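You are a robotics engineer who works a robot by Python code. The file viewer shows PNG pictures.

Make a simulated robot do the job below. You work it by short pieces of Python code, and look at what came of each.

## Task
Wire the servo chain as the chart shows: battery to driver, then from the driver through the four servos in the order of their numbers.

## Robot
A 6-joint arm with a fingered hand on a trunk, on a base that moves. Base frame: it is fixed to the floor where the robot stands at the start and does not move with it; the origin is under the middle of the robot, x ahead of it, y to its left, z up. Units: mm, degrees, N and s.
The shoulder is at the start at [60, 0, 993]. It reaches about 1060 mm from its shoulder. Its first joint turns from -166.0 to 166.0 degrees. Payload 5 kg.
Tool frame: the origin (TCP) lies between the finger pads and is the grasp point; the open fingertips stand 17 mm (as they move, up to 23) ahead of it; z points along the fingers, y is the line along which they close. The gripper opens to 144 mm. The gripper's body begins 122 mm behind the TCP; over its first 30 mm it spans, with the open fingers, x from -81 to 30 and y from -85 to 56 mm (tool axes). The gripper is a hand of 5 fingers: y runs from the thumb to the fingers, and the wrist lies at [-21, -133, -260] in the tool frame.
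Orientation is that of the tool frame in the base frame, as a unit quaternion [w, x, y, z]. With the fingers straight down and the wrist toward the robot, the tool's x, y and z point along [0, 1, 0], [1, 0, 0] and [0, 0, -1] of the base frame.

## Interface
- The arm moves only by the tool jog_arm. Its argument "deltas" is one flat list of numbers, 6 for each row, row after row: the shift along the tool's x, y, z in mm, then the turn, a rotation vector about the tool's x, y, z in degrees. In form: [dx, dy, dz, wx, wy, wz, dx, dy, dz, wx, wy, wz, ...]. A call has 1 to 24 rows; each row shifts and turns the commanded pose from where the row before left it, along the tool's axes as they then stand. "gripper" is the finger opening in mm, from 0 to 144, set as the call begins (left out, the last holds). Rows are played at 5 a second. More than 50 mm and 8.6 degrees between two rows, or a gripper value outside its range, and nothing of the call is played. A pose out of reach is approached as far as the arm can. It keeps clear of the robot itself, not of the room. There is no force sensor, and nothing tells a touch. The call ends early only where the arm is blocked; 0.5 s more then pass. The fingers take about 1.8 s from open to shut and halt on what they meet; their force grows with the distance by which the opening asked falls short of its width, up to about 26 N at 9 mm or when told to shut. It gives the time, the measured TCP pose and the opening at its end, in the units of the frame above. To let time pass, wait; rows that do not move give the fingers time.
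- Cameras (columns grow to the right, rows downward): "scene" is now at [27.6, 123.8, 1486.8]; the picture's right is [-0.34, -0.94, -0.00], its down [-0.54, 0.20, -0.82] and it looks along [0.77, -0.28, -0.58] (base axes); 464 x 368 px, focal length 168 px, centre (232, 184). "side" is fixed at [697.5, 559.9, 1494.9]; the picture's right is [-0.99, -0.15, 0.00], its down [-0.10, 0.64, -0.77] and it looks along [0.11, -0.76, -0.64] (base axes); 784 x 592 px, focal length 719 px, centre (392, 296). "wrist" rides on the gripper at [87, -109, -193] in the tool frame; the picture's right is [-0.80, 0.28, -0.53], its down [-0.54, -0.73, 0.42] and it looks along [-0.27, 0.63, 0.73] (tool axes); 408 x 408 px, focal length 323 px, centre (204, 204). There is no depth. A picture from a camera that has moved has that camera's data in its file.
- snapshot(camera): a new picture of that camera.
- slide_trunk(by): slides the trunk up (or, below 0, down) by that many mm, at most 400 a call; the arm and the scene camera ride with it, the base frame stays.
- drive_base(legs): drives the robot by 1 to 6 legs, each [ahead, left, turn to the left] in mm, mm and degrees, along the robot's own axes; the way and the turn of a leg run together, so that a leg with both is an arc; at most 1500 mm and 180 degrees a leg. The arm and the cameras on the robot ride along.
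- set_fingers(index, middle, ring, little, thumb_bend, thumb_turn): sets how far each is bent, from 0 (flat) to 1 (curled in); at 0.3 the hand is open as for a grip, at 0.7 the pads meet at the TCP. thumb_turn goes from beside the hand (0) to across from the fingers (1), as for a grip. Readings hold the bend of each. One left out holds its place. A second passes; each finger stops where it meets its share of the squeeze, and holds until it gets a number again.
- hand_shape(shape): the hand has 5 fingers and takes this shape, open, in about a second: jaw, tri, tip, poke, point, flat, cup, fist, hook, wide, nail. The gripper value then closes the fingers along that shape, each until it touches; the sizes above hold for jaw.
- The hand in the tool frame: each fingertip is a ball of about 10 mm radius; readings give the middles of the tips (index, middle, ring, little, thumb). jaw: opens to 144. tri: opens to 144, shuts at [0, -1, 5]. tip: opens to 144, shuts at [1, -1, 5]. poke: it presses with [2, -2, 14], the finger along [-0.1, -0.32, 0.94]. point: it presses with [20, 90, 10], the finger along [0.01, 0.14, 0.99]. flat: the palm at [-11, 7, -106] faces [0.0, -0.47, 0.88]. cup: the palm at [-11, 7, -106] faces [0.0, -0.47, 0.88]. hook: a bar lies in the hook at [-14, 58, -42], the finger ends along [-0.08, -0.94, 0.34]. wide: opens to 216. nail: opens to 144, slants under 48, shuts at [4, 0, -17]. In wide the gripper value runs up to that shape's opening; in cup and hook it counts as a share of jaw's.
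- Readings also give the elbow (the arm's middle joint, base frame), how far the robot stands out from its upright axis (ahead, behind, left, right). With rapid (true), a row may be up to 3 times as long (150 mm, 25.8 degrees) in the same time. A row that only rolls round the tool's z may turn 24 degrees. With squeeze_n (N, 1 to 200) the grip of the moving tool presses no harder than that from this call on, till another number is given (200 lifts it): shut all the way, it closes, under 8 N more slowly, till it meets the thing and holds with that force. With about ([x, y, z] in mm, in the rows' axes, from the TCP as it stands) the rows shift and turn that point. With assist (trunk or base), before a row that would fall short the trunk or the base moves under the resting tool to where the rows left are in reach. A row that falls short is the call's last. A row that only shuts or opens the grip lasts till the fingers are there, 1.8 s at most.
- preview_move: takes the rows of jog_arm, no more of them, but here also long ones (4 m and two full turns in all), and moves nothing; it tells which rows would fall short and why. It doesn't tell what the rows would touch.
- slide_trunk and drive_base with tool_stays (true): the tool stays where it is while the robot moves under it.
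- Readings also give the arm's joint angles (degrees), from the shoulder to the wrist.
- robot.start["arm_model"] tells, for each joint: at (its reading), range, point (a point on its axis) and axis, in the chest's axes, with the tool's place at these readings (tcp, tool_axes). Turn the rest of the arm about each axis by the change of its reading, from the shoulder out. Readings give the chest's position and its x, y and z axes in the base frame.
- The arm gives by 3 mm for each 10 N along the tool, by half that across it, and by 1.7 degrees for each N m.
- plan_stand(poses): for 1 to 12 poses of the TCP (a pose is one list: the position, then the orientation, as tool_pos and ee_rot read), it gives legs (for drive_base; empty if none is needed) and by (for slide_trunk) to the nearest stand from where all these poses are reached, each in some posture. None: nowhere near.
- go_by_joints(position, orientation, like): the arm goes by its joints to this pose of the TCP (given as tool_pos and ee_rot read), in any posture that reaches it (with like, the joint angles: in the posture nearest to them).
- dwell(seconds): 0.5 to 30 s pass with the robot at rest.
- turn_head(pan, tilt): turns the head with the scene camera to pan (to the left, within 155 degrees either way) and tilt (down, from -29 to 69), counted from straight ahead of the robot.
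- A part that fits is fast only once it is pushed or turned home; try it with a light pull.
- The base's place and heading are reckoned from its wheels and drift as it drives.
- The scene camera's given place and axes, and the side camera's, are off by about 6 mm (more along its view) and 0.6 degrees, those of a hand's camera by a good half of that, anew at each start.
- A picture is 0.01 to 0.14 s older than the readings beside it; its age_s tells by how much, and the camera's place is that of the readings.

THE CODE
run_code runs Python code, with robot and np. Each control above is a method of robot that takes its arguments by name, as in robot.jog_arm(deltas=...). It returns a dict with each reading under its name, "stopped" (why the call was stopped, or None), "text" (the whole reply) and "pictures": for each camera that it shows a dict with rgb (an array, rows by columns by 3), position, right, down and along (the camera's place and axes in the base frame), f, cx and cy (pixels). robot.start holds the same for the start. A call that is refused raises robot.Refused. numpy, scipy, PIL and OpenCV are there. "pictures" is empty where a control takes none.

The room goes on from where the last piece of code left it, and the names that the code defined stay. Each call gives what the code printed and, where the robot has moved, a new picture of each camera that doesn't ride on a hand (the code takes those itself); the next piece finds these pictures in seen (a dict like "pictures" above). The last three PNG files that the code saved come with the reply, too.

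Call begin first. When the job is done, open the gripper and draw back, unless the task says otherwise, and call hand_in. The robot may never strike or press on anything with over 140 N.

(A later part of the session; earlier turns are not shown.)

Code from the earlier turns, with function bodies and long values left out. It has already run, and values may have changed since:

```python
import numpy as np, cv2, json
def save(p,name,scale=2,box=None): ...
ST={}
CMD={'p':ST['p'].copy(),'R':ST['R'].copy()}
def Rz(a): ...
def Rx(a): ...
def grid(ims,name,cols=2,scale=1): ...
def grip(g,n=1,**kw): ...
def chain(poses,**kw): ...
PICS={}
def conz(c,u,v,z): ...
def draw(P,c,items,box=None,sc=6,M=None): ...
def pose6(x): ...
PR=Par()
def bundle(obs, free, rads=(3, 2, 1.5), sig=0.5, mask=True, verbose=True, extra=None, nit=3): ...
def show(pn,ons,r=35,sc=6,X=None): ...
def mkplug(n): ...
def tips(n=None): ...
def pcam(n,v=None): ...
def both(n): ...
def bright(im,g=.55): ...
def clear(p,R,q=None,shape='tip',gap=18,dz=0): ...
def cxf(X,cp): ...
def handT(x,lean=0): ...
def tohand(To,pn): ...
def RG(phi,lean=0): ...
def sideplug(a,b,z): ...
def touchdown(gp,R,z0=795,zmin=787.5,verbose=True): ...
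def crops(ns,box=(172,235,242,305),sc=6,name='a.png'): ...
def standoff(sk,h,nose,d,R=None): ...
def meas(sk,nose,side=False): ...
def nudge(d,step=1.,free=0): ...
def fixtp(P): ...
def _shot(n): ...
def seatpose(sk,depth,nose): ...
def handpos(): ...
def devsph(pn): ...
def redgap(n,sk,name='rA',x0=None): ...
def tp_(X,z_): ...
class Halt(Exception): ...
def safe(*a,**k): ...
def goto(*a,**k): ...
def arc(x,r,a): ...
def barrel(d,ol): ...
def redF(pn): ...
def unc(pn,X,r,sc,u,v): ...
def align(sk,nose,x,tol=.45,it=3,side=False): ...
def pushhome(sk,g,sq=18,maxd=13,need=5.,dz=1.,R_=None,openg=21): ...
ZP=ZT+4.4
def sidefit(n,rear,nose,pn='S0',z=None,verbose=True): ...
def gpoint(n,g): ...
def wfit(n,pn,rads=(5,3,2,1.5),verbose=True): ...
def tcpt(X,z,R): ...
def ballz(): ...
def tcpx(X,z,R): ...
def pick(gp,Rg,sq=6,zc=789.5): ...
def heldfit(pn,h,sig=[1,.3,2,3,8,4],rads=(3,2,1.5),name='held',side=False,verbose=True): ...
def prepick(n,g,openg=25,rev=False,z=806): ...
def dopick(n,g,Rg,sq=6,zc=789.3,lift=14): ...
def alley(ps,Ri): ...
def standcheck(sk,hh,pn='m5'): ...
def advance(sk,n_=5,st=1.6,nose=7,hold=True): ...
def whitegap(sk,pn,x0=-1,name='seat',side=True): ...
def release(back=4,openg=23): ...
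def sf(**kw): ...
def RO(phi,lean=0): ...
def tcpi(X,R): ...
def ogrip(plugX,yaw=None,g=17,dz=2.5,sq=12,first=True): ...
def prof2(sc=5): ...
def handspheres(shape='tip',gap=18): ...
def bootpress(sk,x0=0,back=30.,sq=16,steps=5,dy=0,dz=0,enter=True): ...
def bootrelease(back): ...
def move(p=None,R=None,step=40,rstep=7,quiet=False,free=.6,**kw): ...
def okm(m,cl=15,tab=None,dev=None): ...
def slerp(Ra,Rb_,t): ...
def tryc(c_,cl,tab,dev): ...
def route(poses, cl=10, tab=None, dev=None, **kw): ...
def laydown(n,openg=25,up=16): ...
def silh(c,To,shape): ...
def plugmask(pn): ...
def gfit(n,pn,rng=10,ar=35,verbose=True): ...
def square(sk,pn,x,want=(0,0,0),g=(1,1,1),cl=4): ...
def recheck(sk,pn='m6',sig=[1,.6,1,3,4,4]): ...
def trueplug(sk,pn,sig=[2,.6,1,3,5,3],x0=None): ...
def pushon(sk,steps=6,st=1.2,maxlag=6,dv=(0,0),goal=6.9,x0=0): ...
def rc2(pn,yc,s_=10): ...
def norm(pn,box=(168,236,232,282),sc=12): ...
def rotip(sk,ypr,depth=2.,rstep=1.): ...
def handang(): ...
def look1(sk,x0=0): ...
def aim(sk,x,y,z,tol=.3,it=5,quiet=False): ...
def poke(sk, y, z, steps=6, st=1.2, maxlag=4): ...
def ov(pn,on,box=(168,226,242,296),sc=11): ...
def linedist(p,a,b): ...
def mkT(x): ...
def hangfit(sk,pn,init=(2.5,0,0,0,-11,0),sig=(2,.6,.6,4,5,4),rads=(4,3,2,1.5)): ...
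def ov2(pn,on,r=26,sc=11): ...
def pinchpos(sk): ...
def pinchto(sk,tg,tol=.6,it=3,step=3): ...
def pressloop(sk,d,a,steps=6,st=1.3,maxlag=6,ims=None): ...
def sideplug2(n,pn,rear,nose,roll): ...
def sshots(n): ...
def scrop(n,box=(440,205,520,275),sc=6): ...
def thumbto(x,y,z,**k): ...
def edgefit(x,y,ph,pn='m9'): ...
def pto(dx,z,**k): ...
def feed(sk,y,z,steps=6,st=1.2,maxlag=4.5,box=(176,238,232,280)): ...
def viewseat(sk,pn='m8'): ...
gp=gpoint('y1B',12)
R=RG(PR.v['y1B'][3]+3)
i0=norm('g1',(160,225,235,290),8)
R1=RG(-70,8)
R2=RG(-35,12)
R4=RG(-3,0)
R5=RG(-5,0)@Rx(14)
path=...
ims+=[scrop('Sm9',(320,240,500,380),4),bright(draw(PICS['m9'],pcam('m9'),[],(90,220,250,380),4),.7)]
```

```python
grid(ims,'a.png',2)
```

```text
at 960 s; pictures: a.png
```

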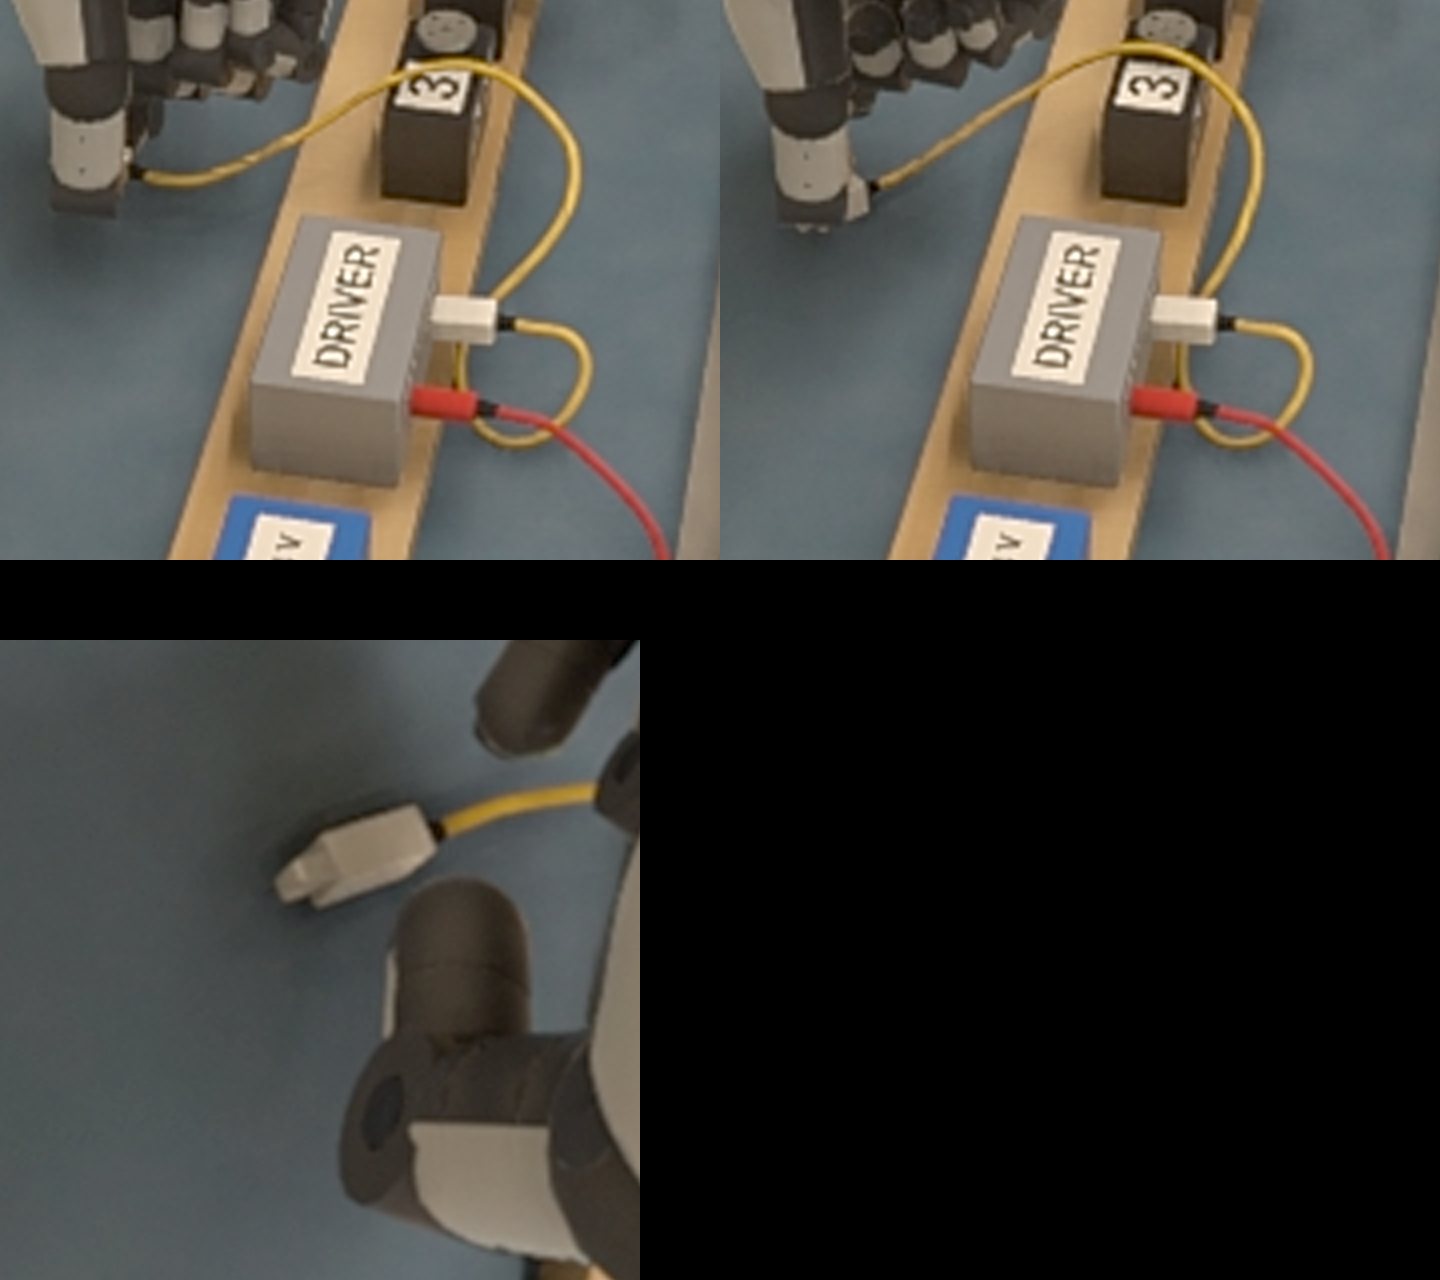

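```python
c=pcam('m9');a_=conz(c,90+428/4,220+(838-640)/4,786);b_=conz(c,90+288/4,220+(885-640)/4,784.4);ph=np.degrees(np.arctan2(*(b_-a_)[1::-1]));print(a_,b_,ph)
R=RG(40,0);s=b_-Rz(ph)[:,0]*7
safe([(tcpx([886,-280],850,R4),R4),(tcpx(s-Rz(ph)[:,0]*45,850,R),R)],cl=8,step=10,rstep=5)
both('w1');PR.add('y1B',[s[0],s[1],ZP,ph,0,0],[6,6,2,15,10,20]);mkplug('y1B')
bundle([('w1','y1B'),('m9','y1B')],['y1B'],rads=(5,3,2,1.5),verbose=False);print(PR.v['y1B'])
grid([bright(show('w1',['y1B'],70,5),.7),bright(show('m9',['y1B'],50,6),.7),bright(show('Sw1',['y1B'],70,5),.7)],'a.png',2)
```

```text
[ 877.  -294.6  786. ] [ 901.2 -272.6  784.4] 42.204933827721504
at [ 860.2 -309.9  833.2] err [-0.5  0.6  0.6] [-0.3  0.1 -0.3] gap 27.3 J [-5.4, 43.6, 0.0, 100.8, -78.9, 37.4, 105.5]
[ 896.8 -277.   785.8   42.5   -1.6  -12.6]
at 963 s; pictures: scene, side, a.png
```

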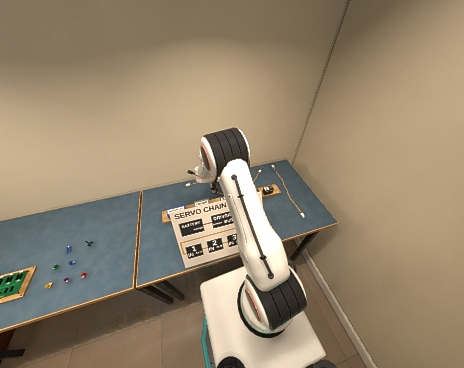

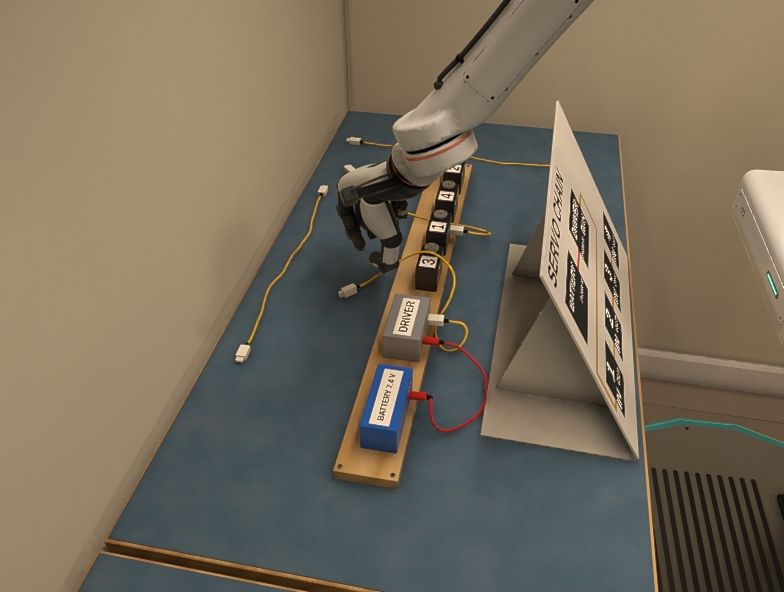

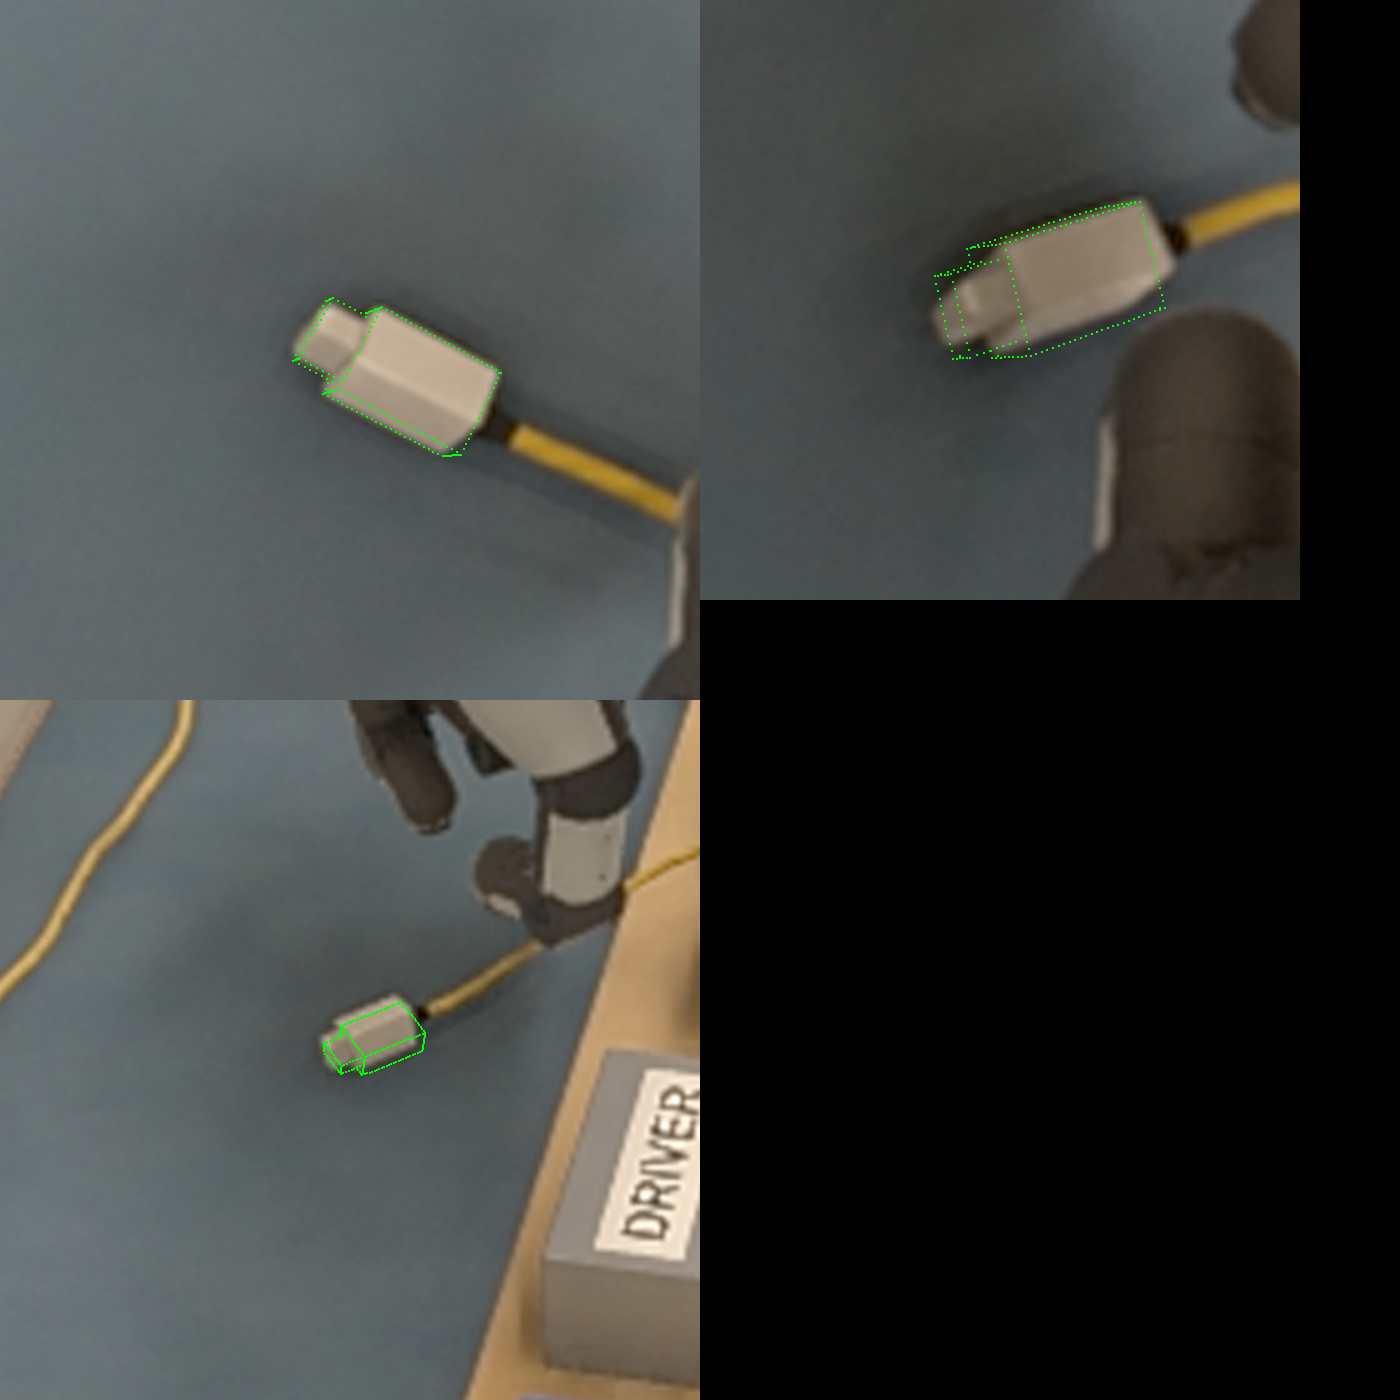

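```python
PR.add('y1B',[896.8,-277,787.1,42,0,90],[6,6,1,15,5,15]);mkplug('y1B')
bundle([('w1','y1B'),('m9','y1B')],['y1B'],rads=(4,3,2,1.5),verbose=False);print(PR.v['y1B'])
grid([bright(show('w1',['y1B'],40,7),.7),bright(show('m9',['y1B'],40,7),.7)],'a.png',2)
save(PICS['w1'],'b.png')
gp=gpoint('y1B',12)
for ph in (42,30):
    R=RG(ph);print(clear(tcpx(gp,790,R),R,None,'nail',25))
```

```text
[ 897.  -276.8  785.7   41.8    1.6  100.1]
{'chart': 101, 'dev': 23, 'table': 0, 'wall': 105, 'rwall': 529}
{'chart': 119, 'dev': 30, 'table': 0, 'wall': 115, 'rwall': 535}
at 963 s; pictures: a.png, b.png
```

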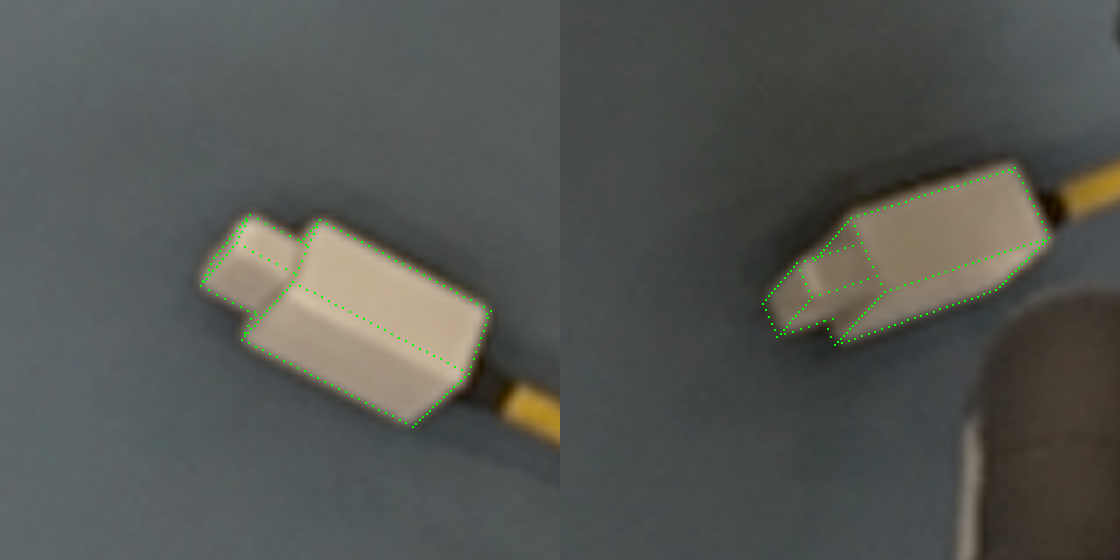

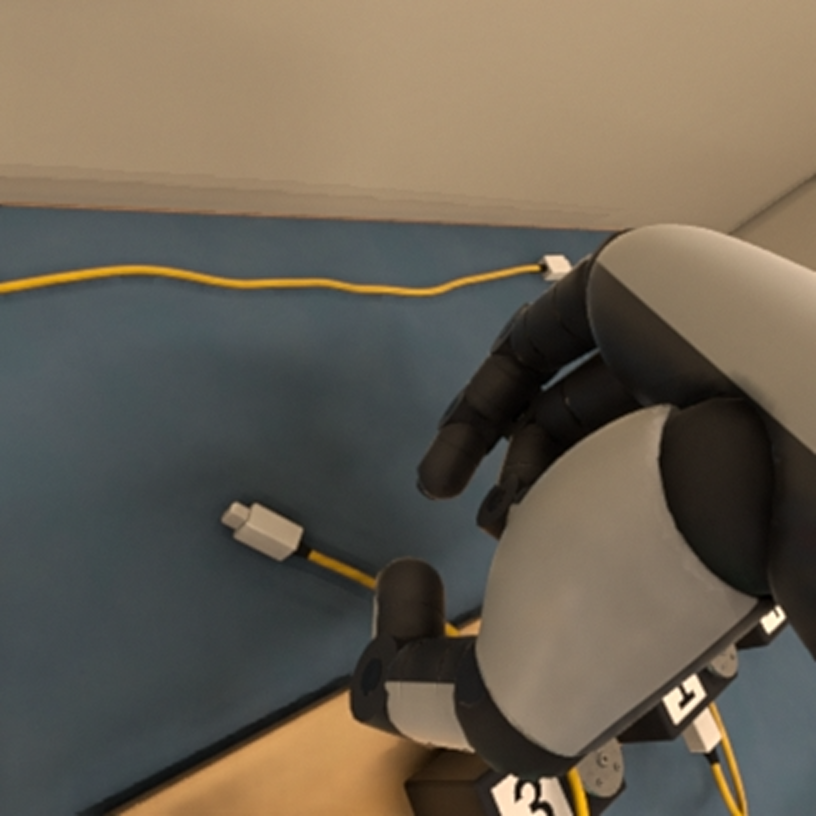

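```python
ph=42.;R=RG(ph);th=tips()[1];Lf=Rz(ph)[:,1];gp=gpoint('y1B',13);gp[2]=0
def tto(l,z,**k):
    move(gp+Lf*l+[0,0,z]-R@th,R,quiet=True,**k);both('q');X=ST['p']+ST['R']@th;print(round((X-gp)@Lf,1),round(X[2],1))
    return [norm('q',(150,215,240,300),5),scrop('Sq',(322,258,382,314),7.5)]
tto(19,810,step=8);tto(18,794,step=4,free=0)
ims=[]
for l,z in ((13.5,794),(8,798),(2,801.5),(-3,802)): ims+=tto(l,z,step=2,free=0)
grid(ims,'a.png',4)
```

```text
19.6 808.9
18.6 795.5
13.8 794.7
7.4 797.9
1.6 802.3
-1.8 802.2
at 971 s; pictures: scene, side, a.png
```

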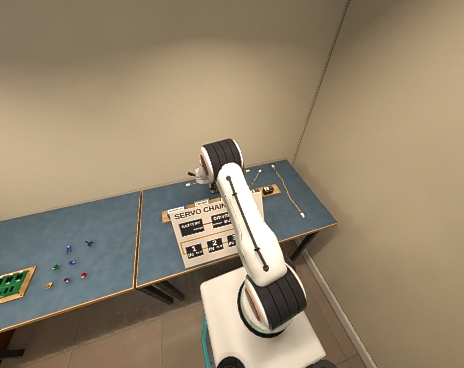

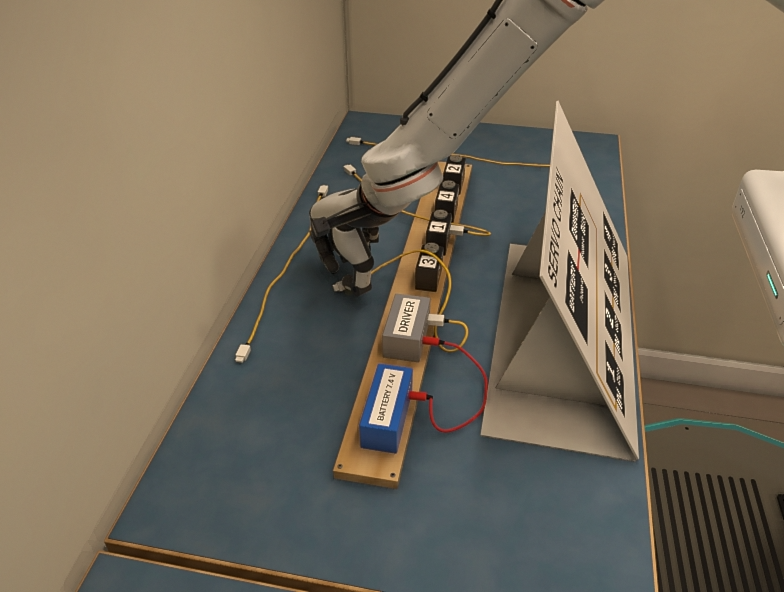

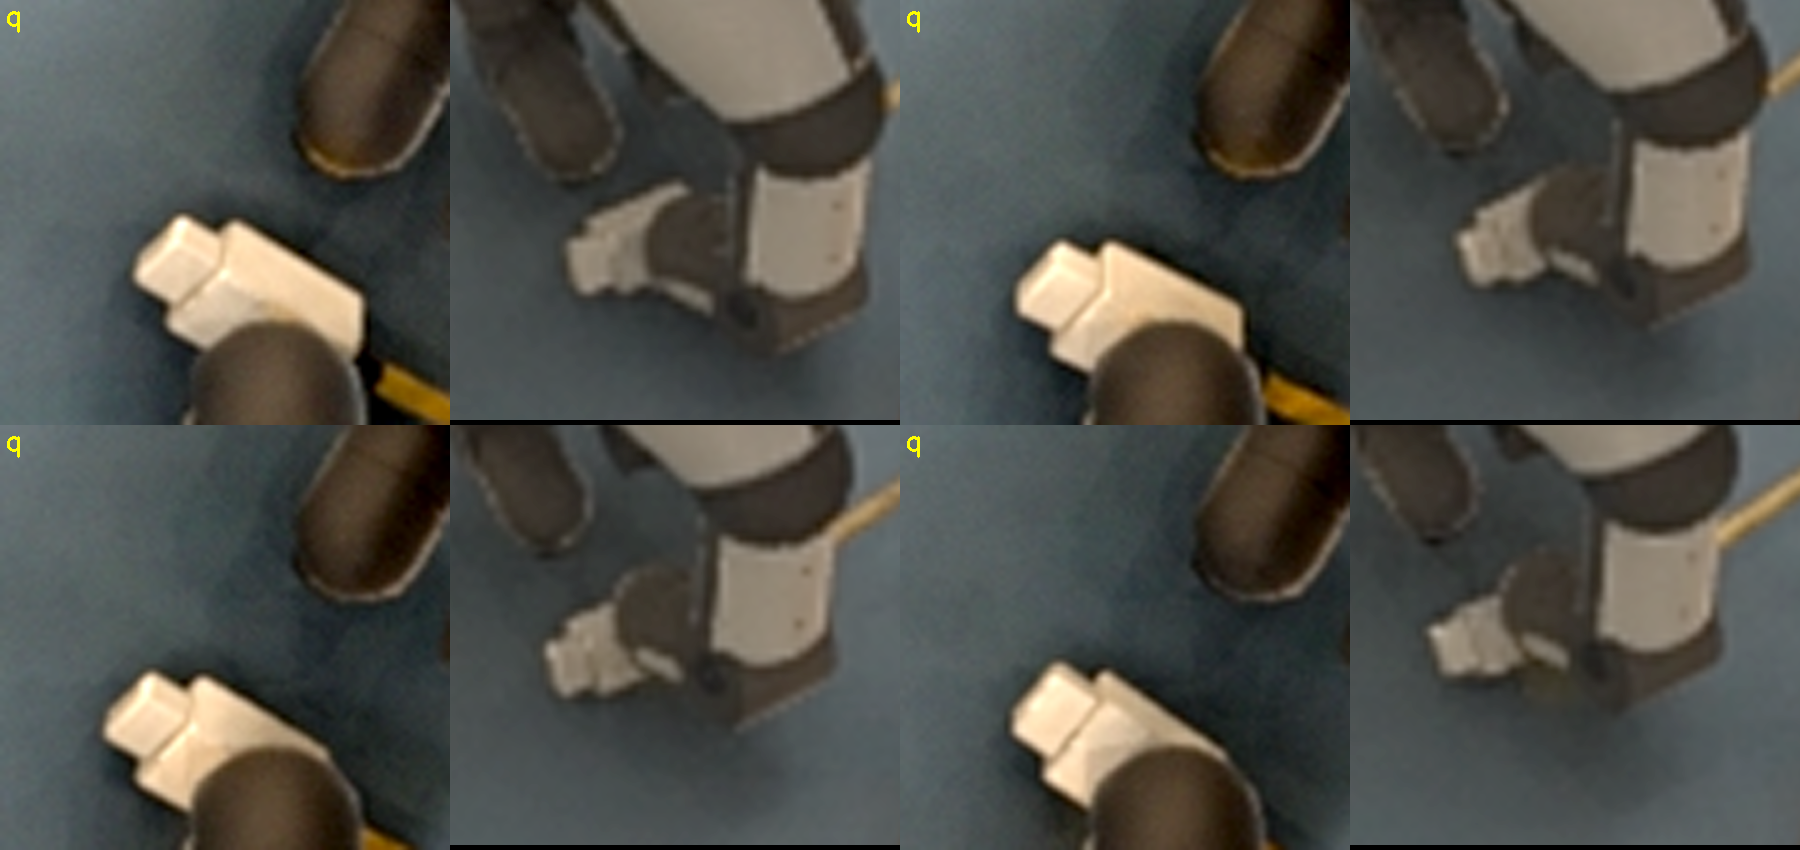

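```python
ims=[]
for l,z in ((-6,804),(-10,803.5),(-13,802),(-14,800.3)): ims+=tto(l,z,step=1.5,free=0)
grid(ims,'a.png',4)
```

```text
-4.7 804.9
-10.5 803.8
-13.6 802.6
-13.5 803.6
at 975 s; pictures: scene, side, a.png
```

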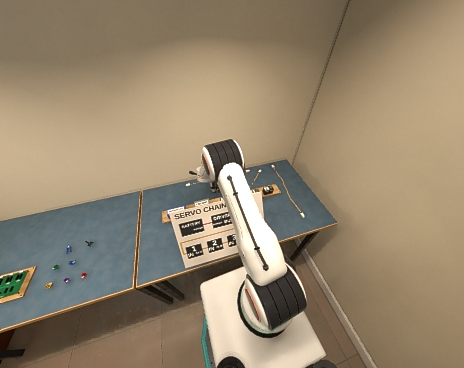

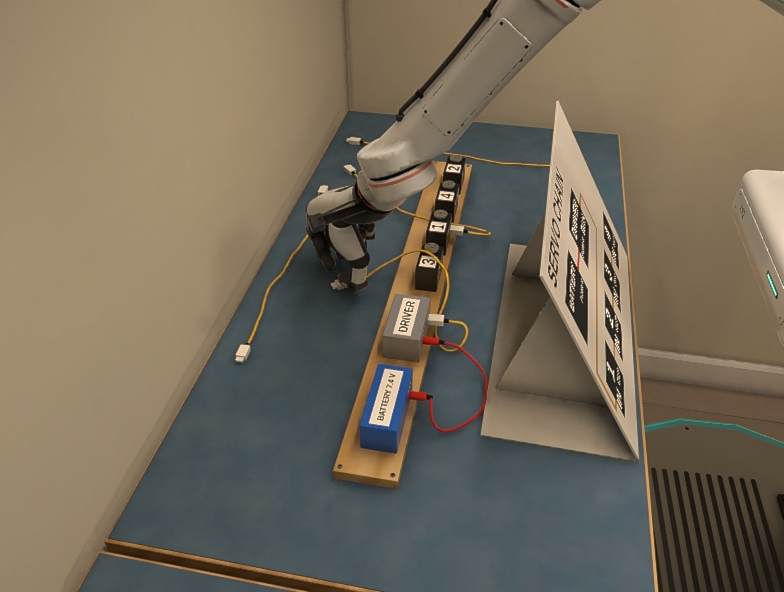

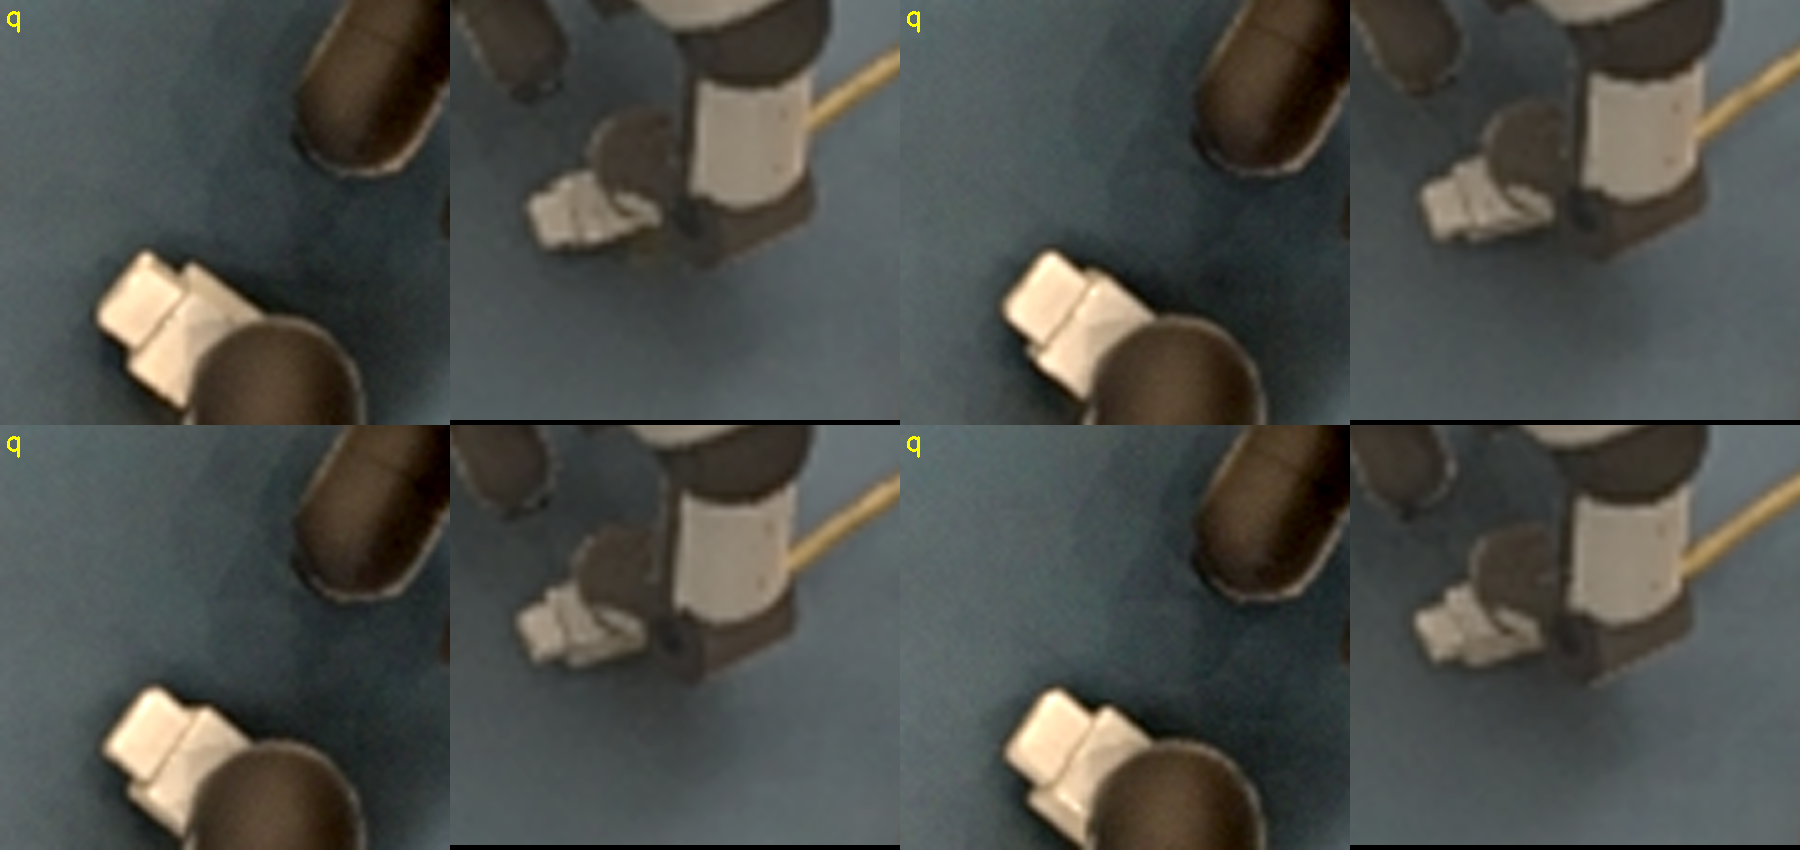

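```python
c=pcam('q');tipX=conz(c,150+(1040-900)/5,215+(722-425)/5,785);print(tipX)
best=[]
for ph_ in (20,30):
  for rl in (-25,-10,0):
    s=tipX-Rz(ph_)[:,0]*6;PR.add('y1B',[s[0],s[1],785.5,ph_,0,rl],[4,4,1,10,4,15]);mkplug('y1B');bundle([('q','y1B'),('Sq','y1B')],['y1B'],rads=(3,2,1.5),verbose=False);print(np.round(PR.v['y1B'],1))
Rp,tp=pose6(PR.v['y1B']);print('thumb in plug frame',Rp.T@(ST['p']+ST['R']@th-tp))
grid([ov2('q',['y1B'],24,13),ov2('Sq',['y1B'],18,17)],'a.png',2)
```

```text
[ 918.3 -295.   785. ]
[ 912.6 -295.2  787.1   24.8    6.   -28. ]
[ 913.1 -296.5  786.    26.8    7.6   -9.1]
[ 913.1 -296.5  786.    26.8    7.5   -9.1]
[ 913.  -296.4  786.1   27.5    6.5   -9.5]
[ 913.  -296.4  786.1   28.5    5.3   -9.3]
[ 913.  -296.4  786.2   29.3    4.5   -8.8]
thumb in plug frame [-15.4   6.3  17.5]
at 975 s; pictures: a.png
```

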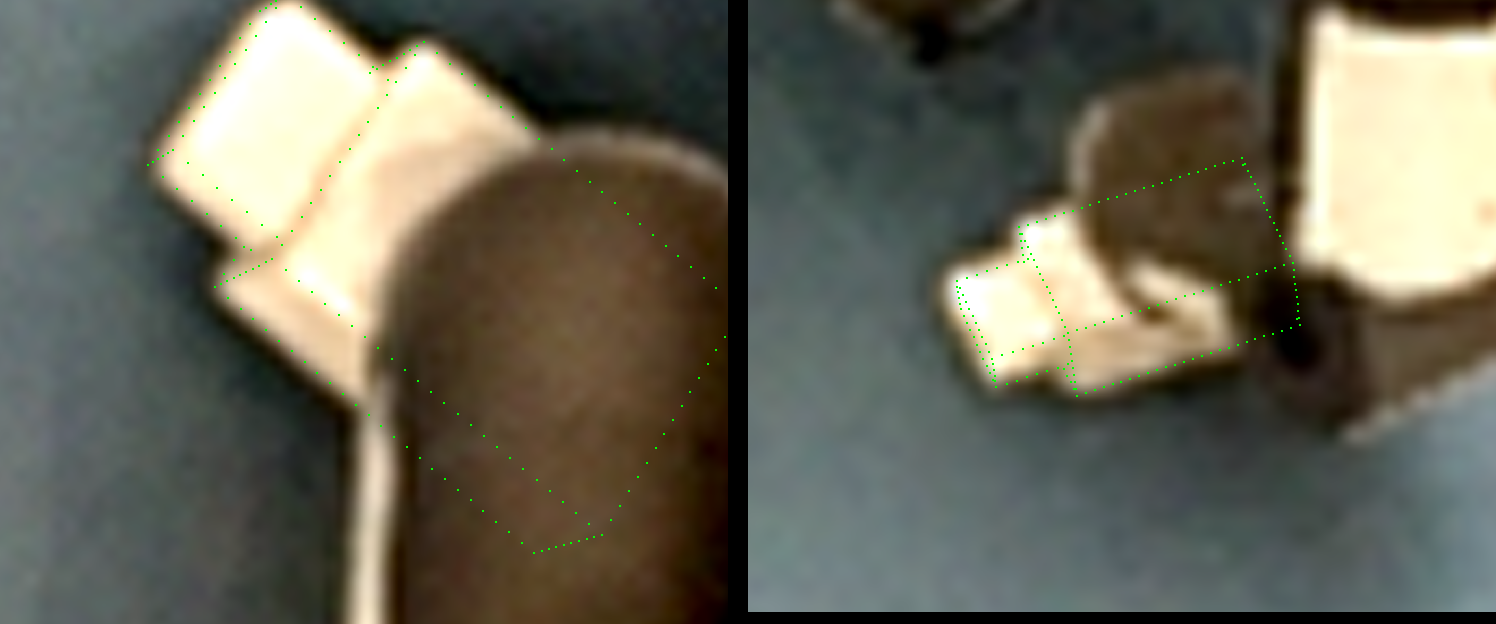

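```python
ims=[]
for l,z in ((-13.5,803),(-13.5,806),(-13.5,809)): ims+=tto(l,z,step=1.,free=0)
grid(ims,'a.png',4)
```

```text
-14.4 804.5
-13.8 807.7
-13.9 810.2
at 978 s; pictures: scene, side, a.png
```

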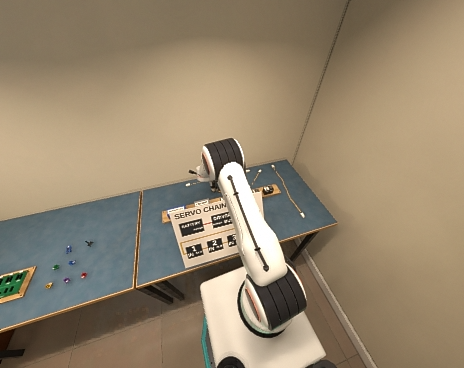

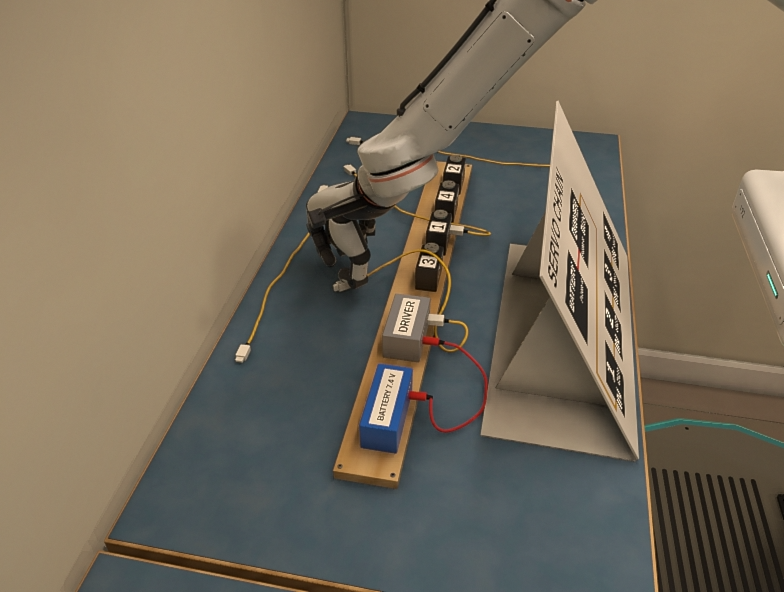

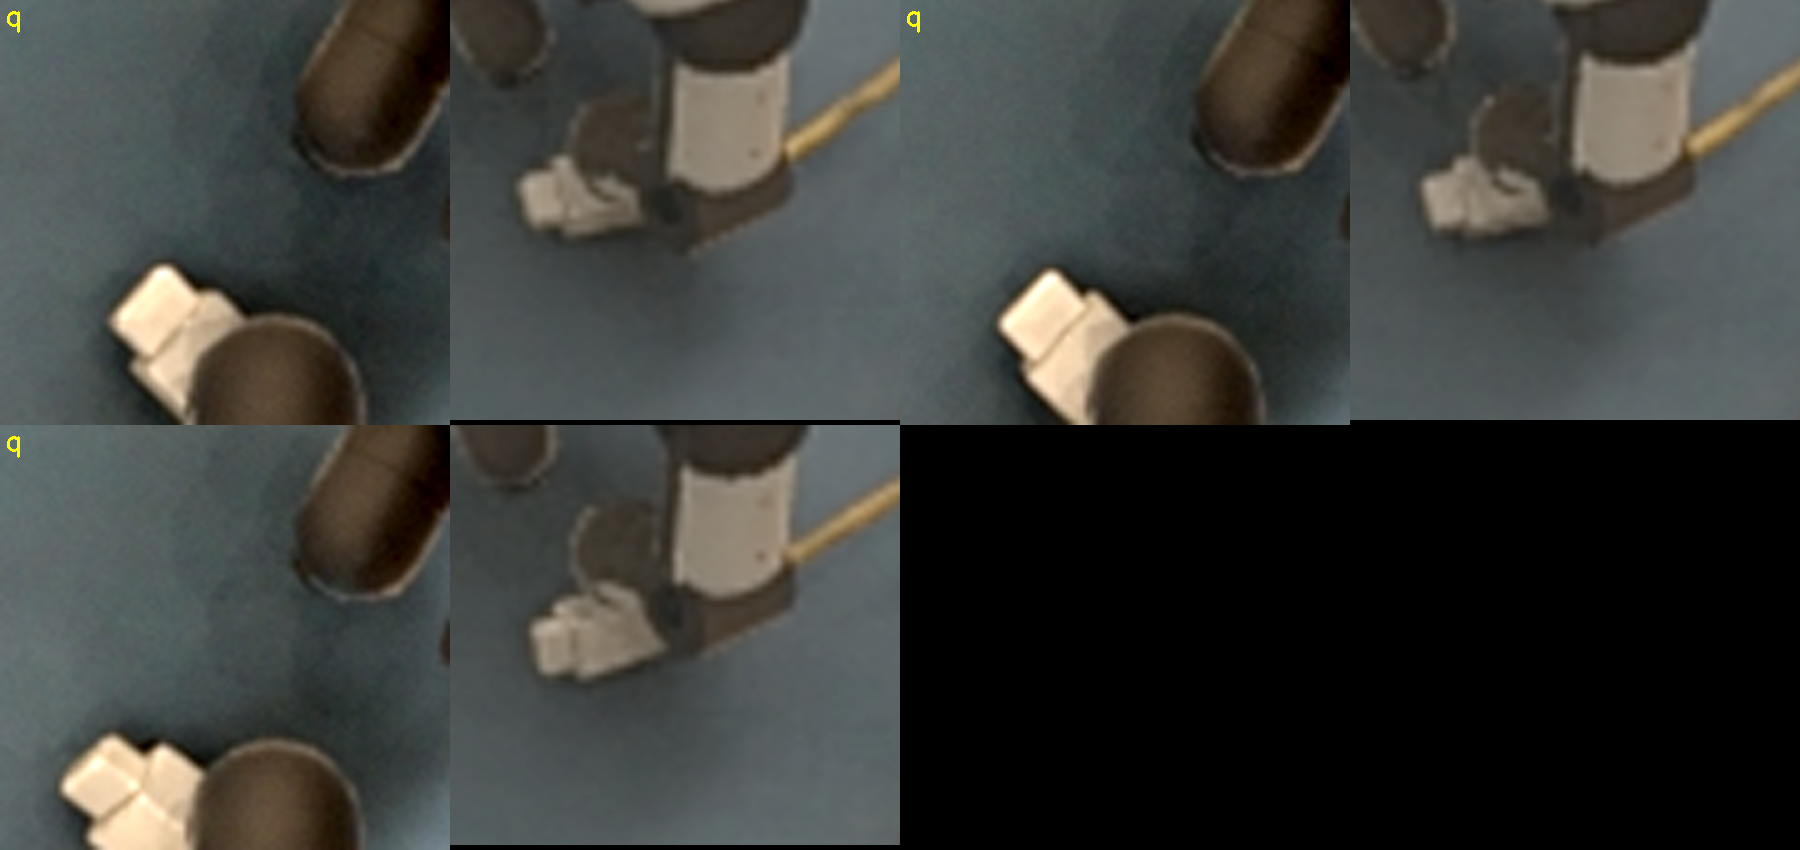

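```python
tto(-8,826,step=4);move(tcpx(gp+Rz(42)@[-14,0,0],822,R),R,step=8,quiet=True)
both('w1');PR.add('y1B',[899,-280,787.1,40,0,95],[6,6,.5,15,3,10]);mkplug('y1B')
bundle([('w1','y1B'),('Sw1','y1B')],['y1B'],rads=(6,4,3,2,1.5),verbose=False);print(PR.v['y1B'])
grid([bright(show('w1',['y1B'],40,7),.7),bright(show('Sw1',['y1B'],40,7),.7)],'a.png',2)
```

```text
-7.2 826.6
[ 901.1 -280.3  787.1   53.2   -0.6   90.4]
at 981 s; pictures: scene, side, a.png
```

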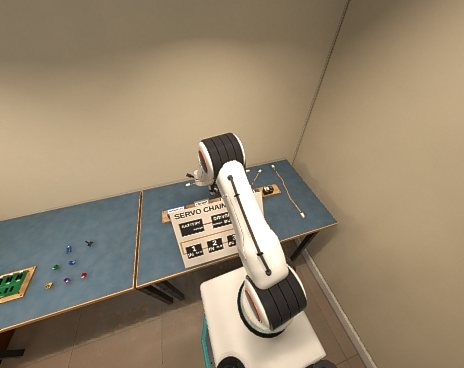

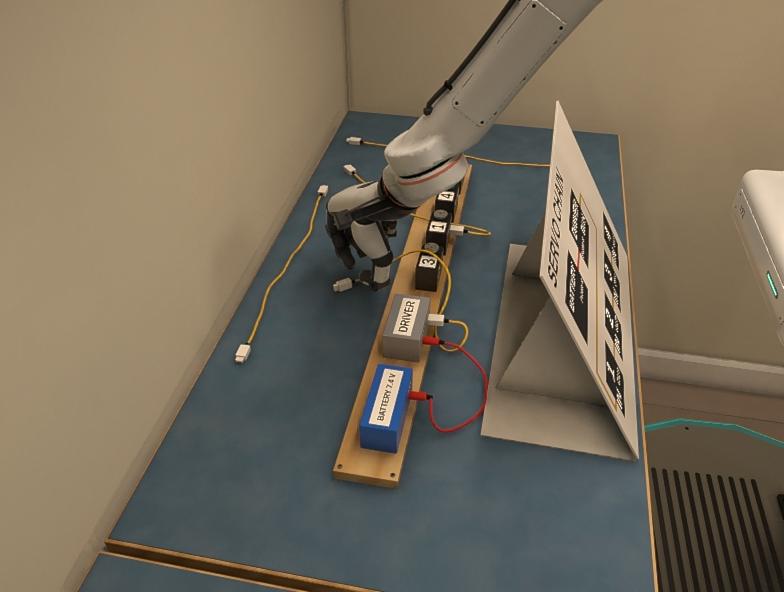

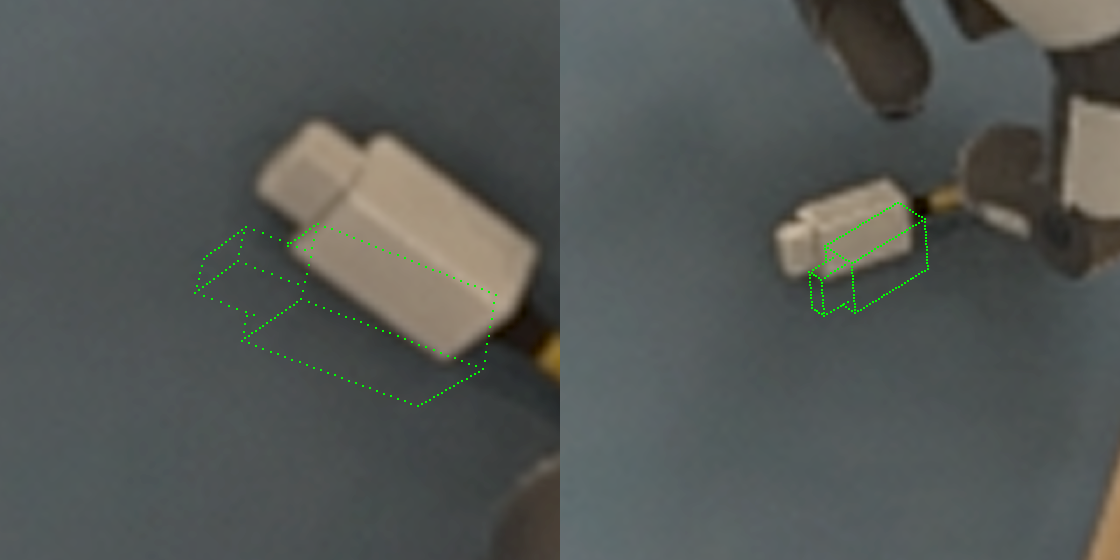

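```python
PR.add('y1B',[908,-291,787.5,35,0,110],[5,5,.7,10,3,15]);mkplug('y1B')
bundle([('w1','y1B'),('Sw1','y1B')],['y1B'],rads=(5,4,3,2,1.5),verbose=False);print(PR.v['y1B'])
grid([bright(show('w1',['y1B'],40,7),.7),bright(show('Sw1',['y1B'],40,7),.7)],'a.png',2)
```

```text
[ 908.6 -290.4  788.2   36.1    1.9   99. ]
at 981 s; pictures: a.png
```

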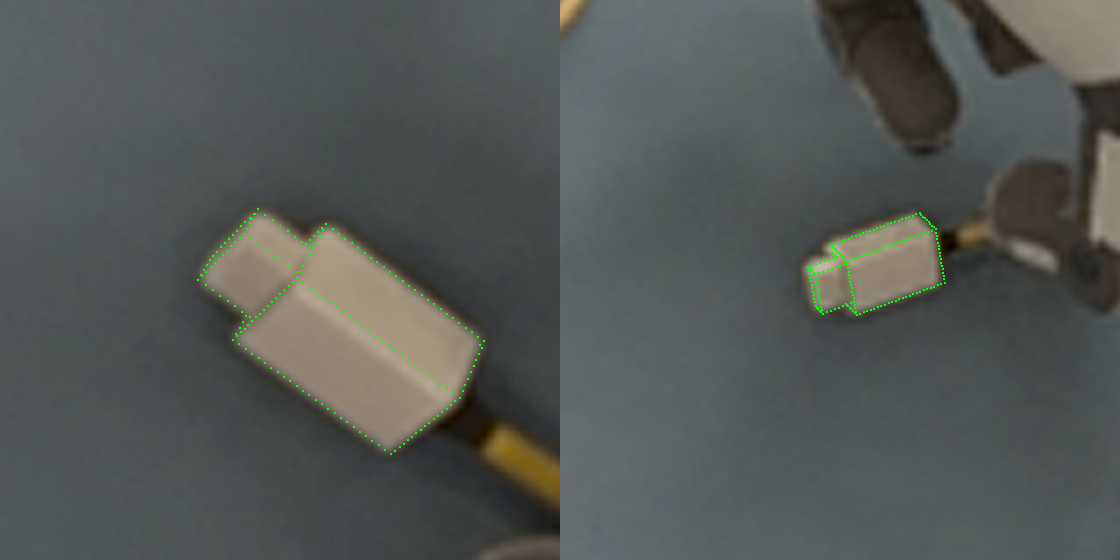

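```python
R=RG(26);Lf=Rz(33)[:,1];gp=gpoint('y1B',13.5);gp[2]=0
tto(20,812,step=8,rstep=4);tto(18,794,step=4,free=0)
ims=[]
for i,(l,z) in enumerate(((13.5,794),(8,798),(2,801.5),(-3,802.5),(-6,804),(-10,803.5),(-13,802),(-14,800.5))):
    im=tto(l,z,step=1.7,free=0)
    if i>=6: ims+=im
def pinfit(x,y,ph,rl=-8):
    PR.add('y1B',[x,y,785.5,ph,2,rl],[4,4,1,10,3,12]);mkplug('y1B');bundle([('q','y1B'),('Sq','y1B')],['y1B'],rads=(4,3,2,1.5),verbose=False);print(np.round(PR.v['y1B'],1))
    Rp,tp=pose6(np.r_[PR.v['y1B'][:2],784.4,PR.v['y1B'][3],0,0]);t_=tips();print(' thumb',np.round(Rp.T@(ST['p']+ST['R']@t_[1]-tp),1),'index',np.round(Rp.T@(ST['p']+ST['R']@t_[0]-tp),1))
    return [ov2('q',['y1B'],28,8),ov2('Sq',['y1B'],20,10)]
X=ST['p']+ST['R']@th;s=X+Rz(24)@[15.4,-6.3,0];ims+=pinfit(s[0],s[1],24)
grid(ims,'a.png',4)
```

```text
21.0 813.0
17.6 793.5
14.0 793.8
9.8 798.0
3.0 802.0
-2.8 801.7
-5.4 804.6
-9.4 804.0
-13.8 801.2
-12.9 801.6
[ 921.3 -308.2  785.7   24.6    2.5   -8.3]
 thumb [-15.8   4.4  17.5] index [-14.2 -42.5  14.7]
at 992 s; pictures: scene, side
```

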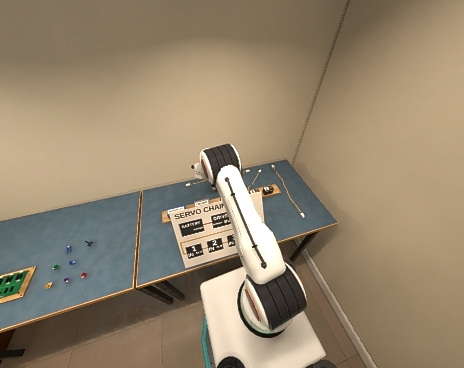

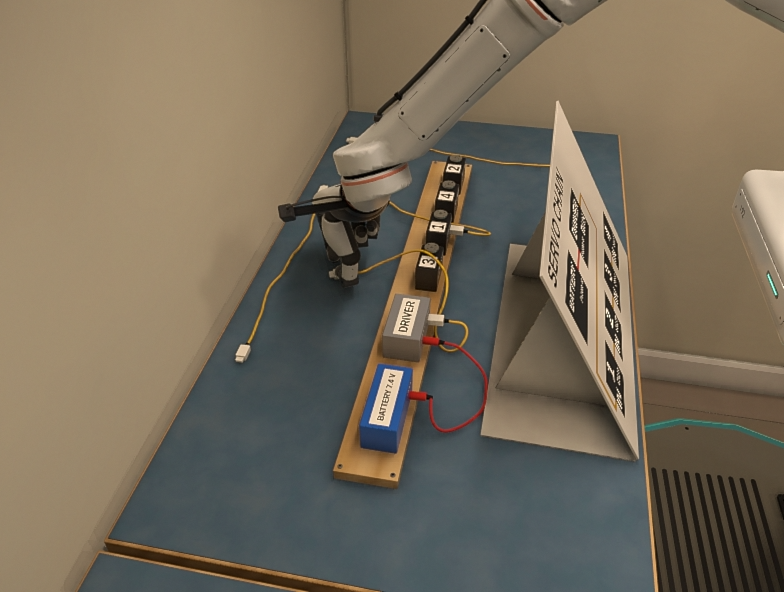

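```python
_grid=grid
def grid(ims,name='a.png',cols=2,scale=1):
    ims=[i['rgb'] if isinstance(i,dict) else i for i in ims];w_=max(i.shape[1] for i in ims)
    _grid(ims,name,max(1,min(cols,1990//w_)),scale)
grid(ims[2:],'a.png',2)
```

```text
at 992 s; pictures: a.png
```

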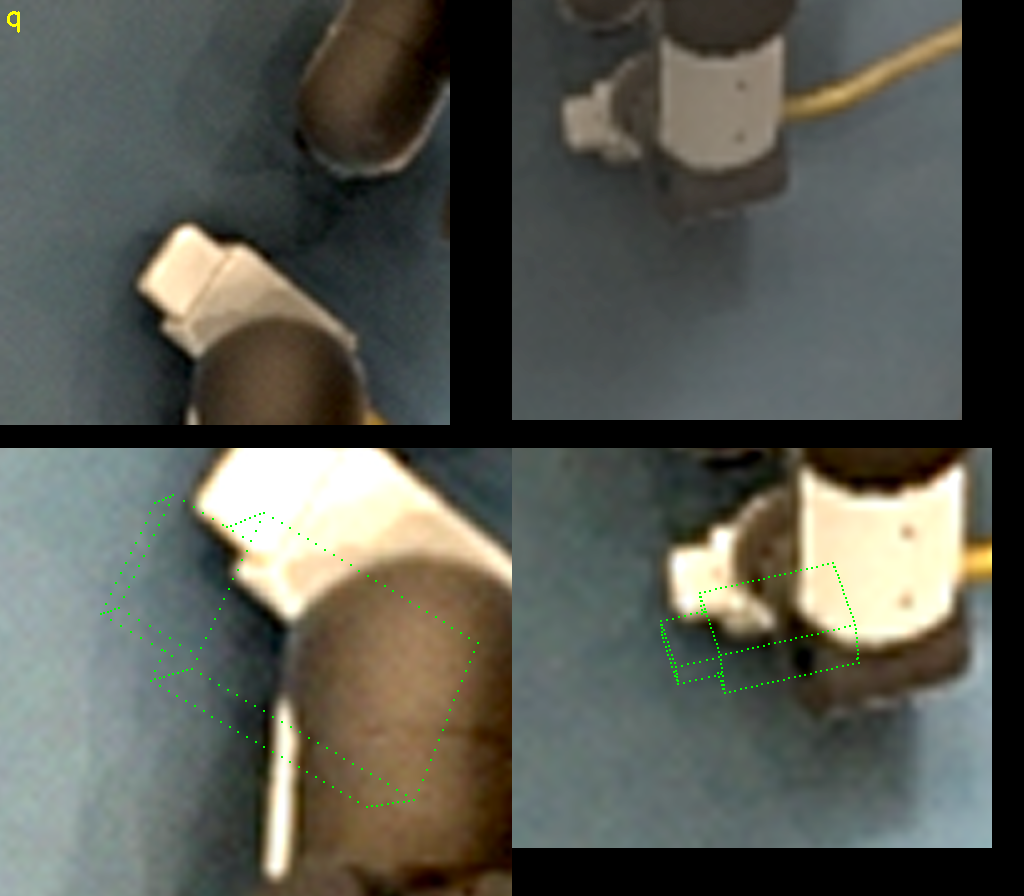

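```python
s=X+Rz(24)@[14,-14,0];ims=pinfit(s[0],s[1],15,-22);grid(ims,'a.png',2)
```

```text
[ 922.1 -319.9  786.2   10.6    5.1  -28.7]
 thumb [-15.   12.1  17.5] index [ -2.1 -33.   14.7]
at 992 s; pictures: a.png
```

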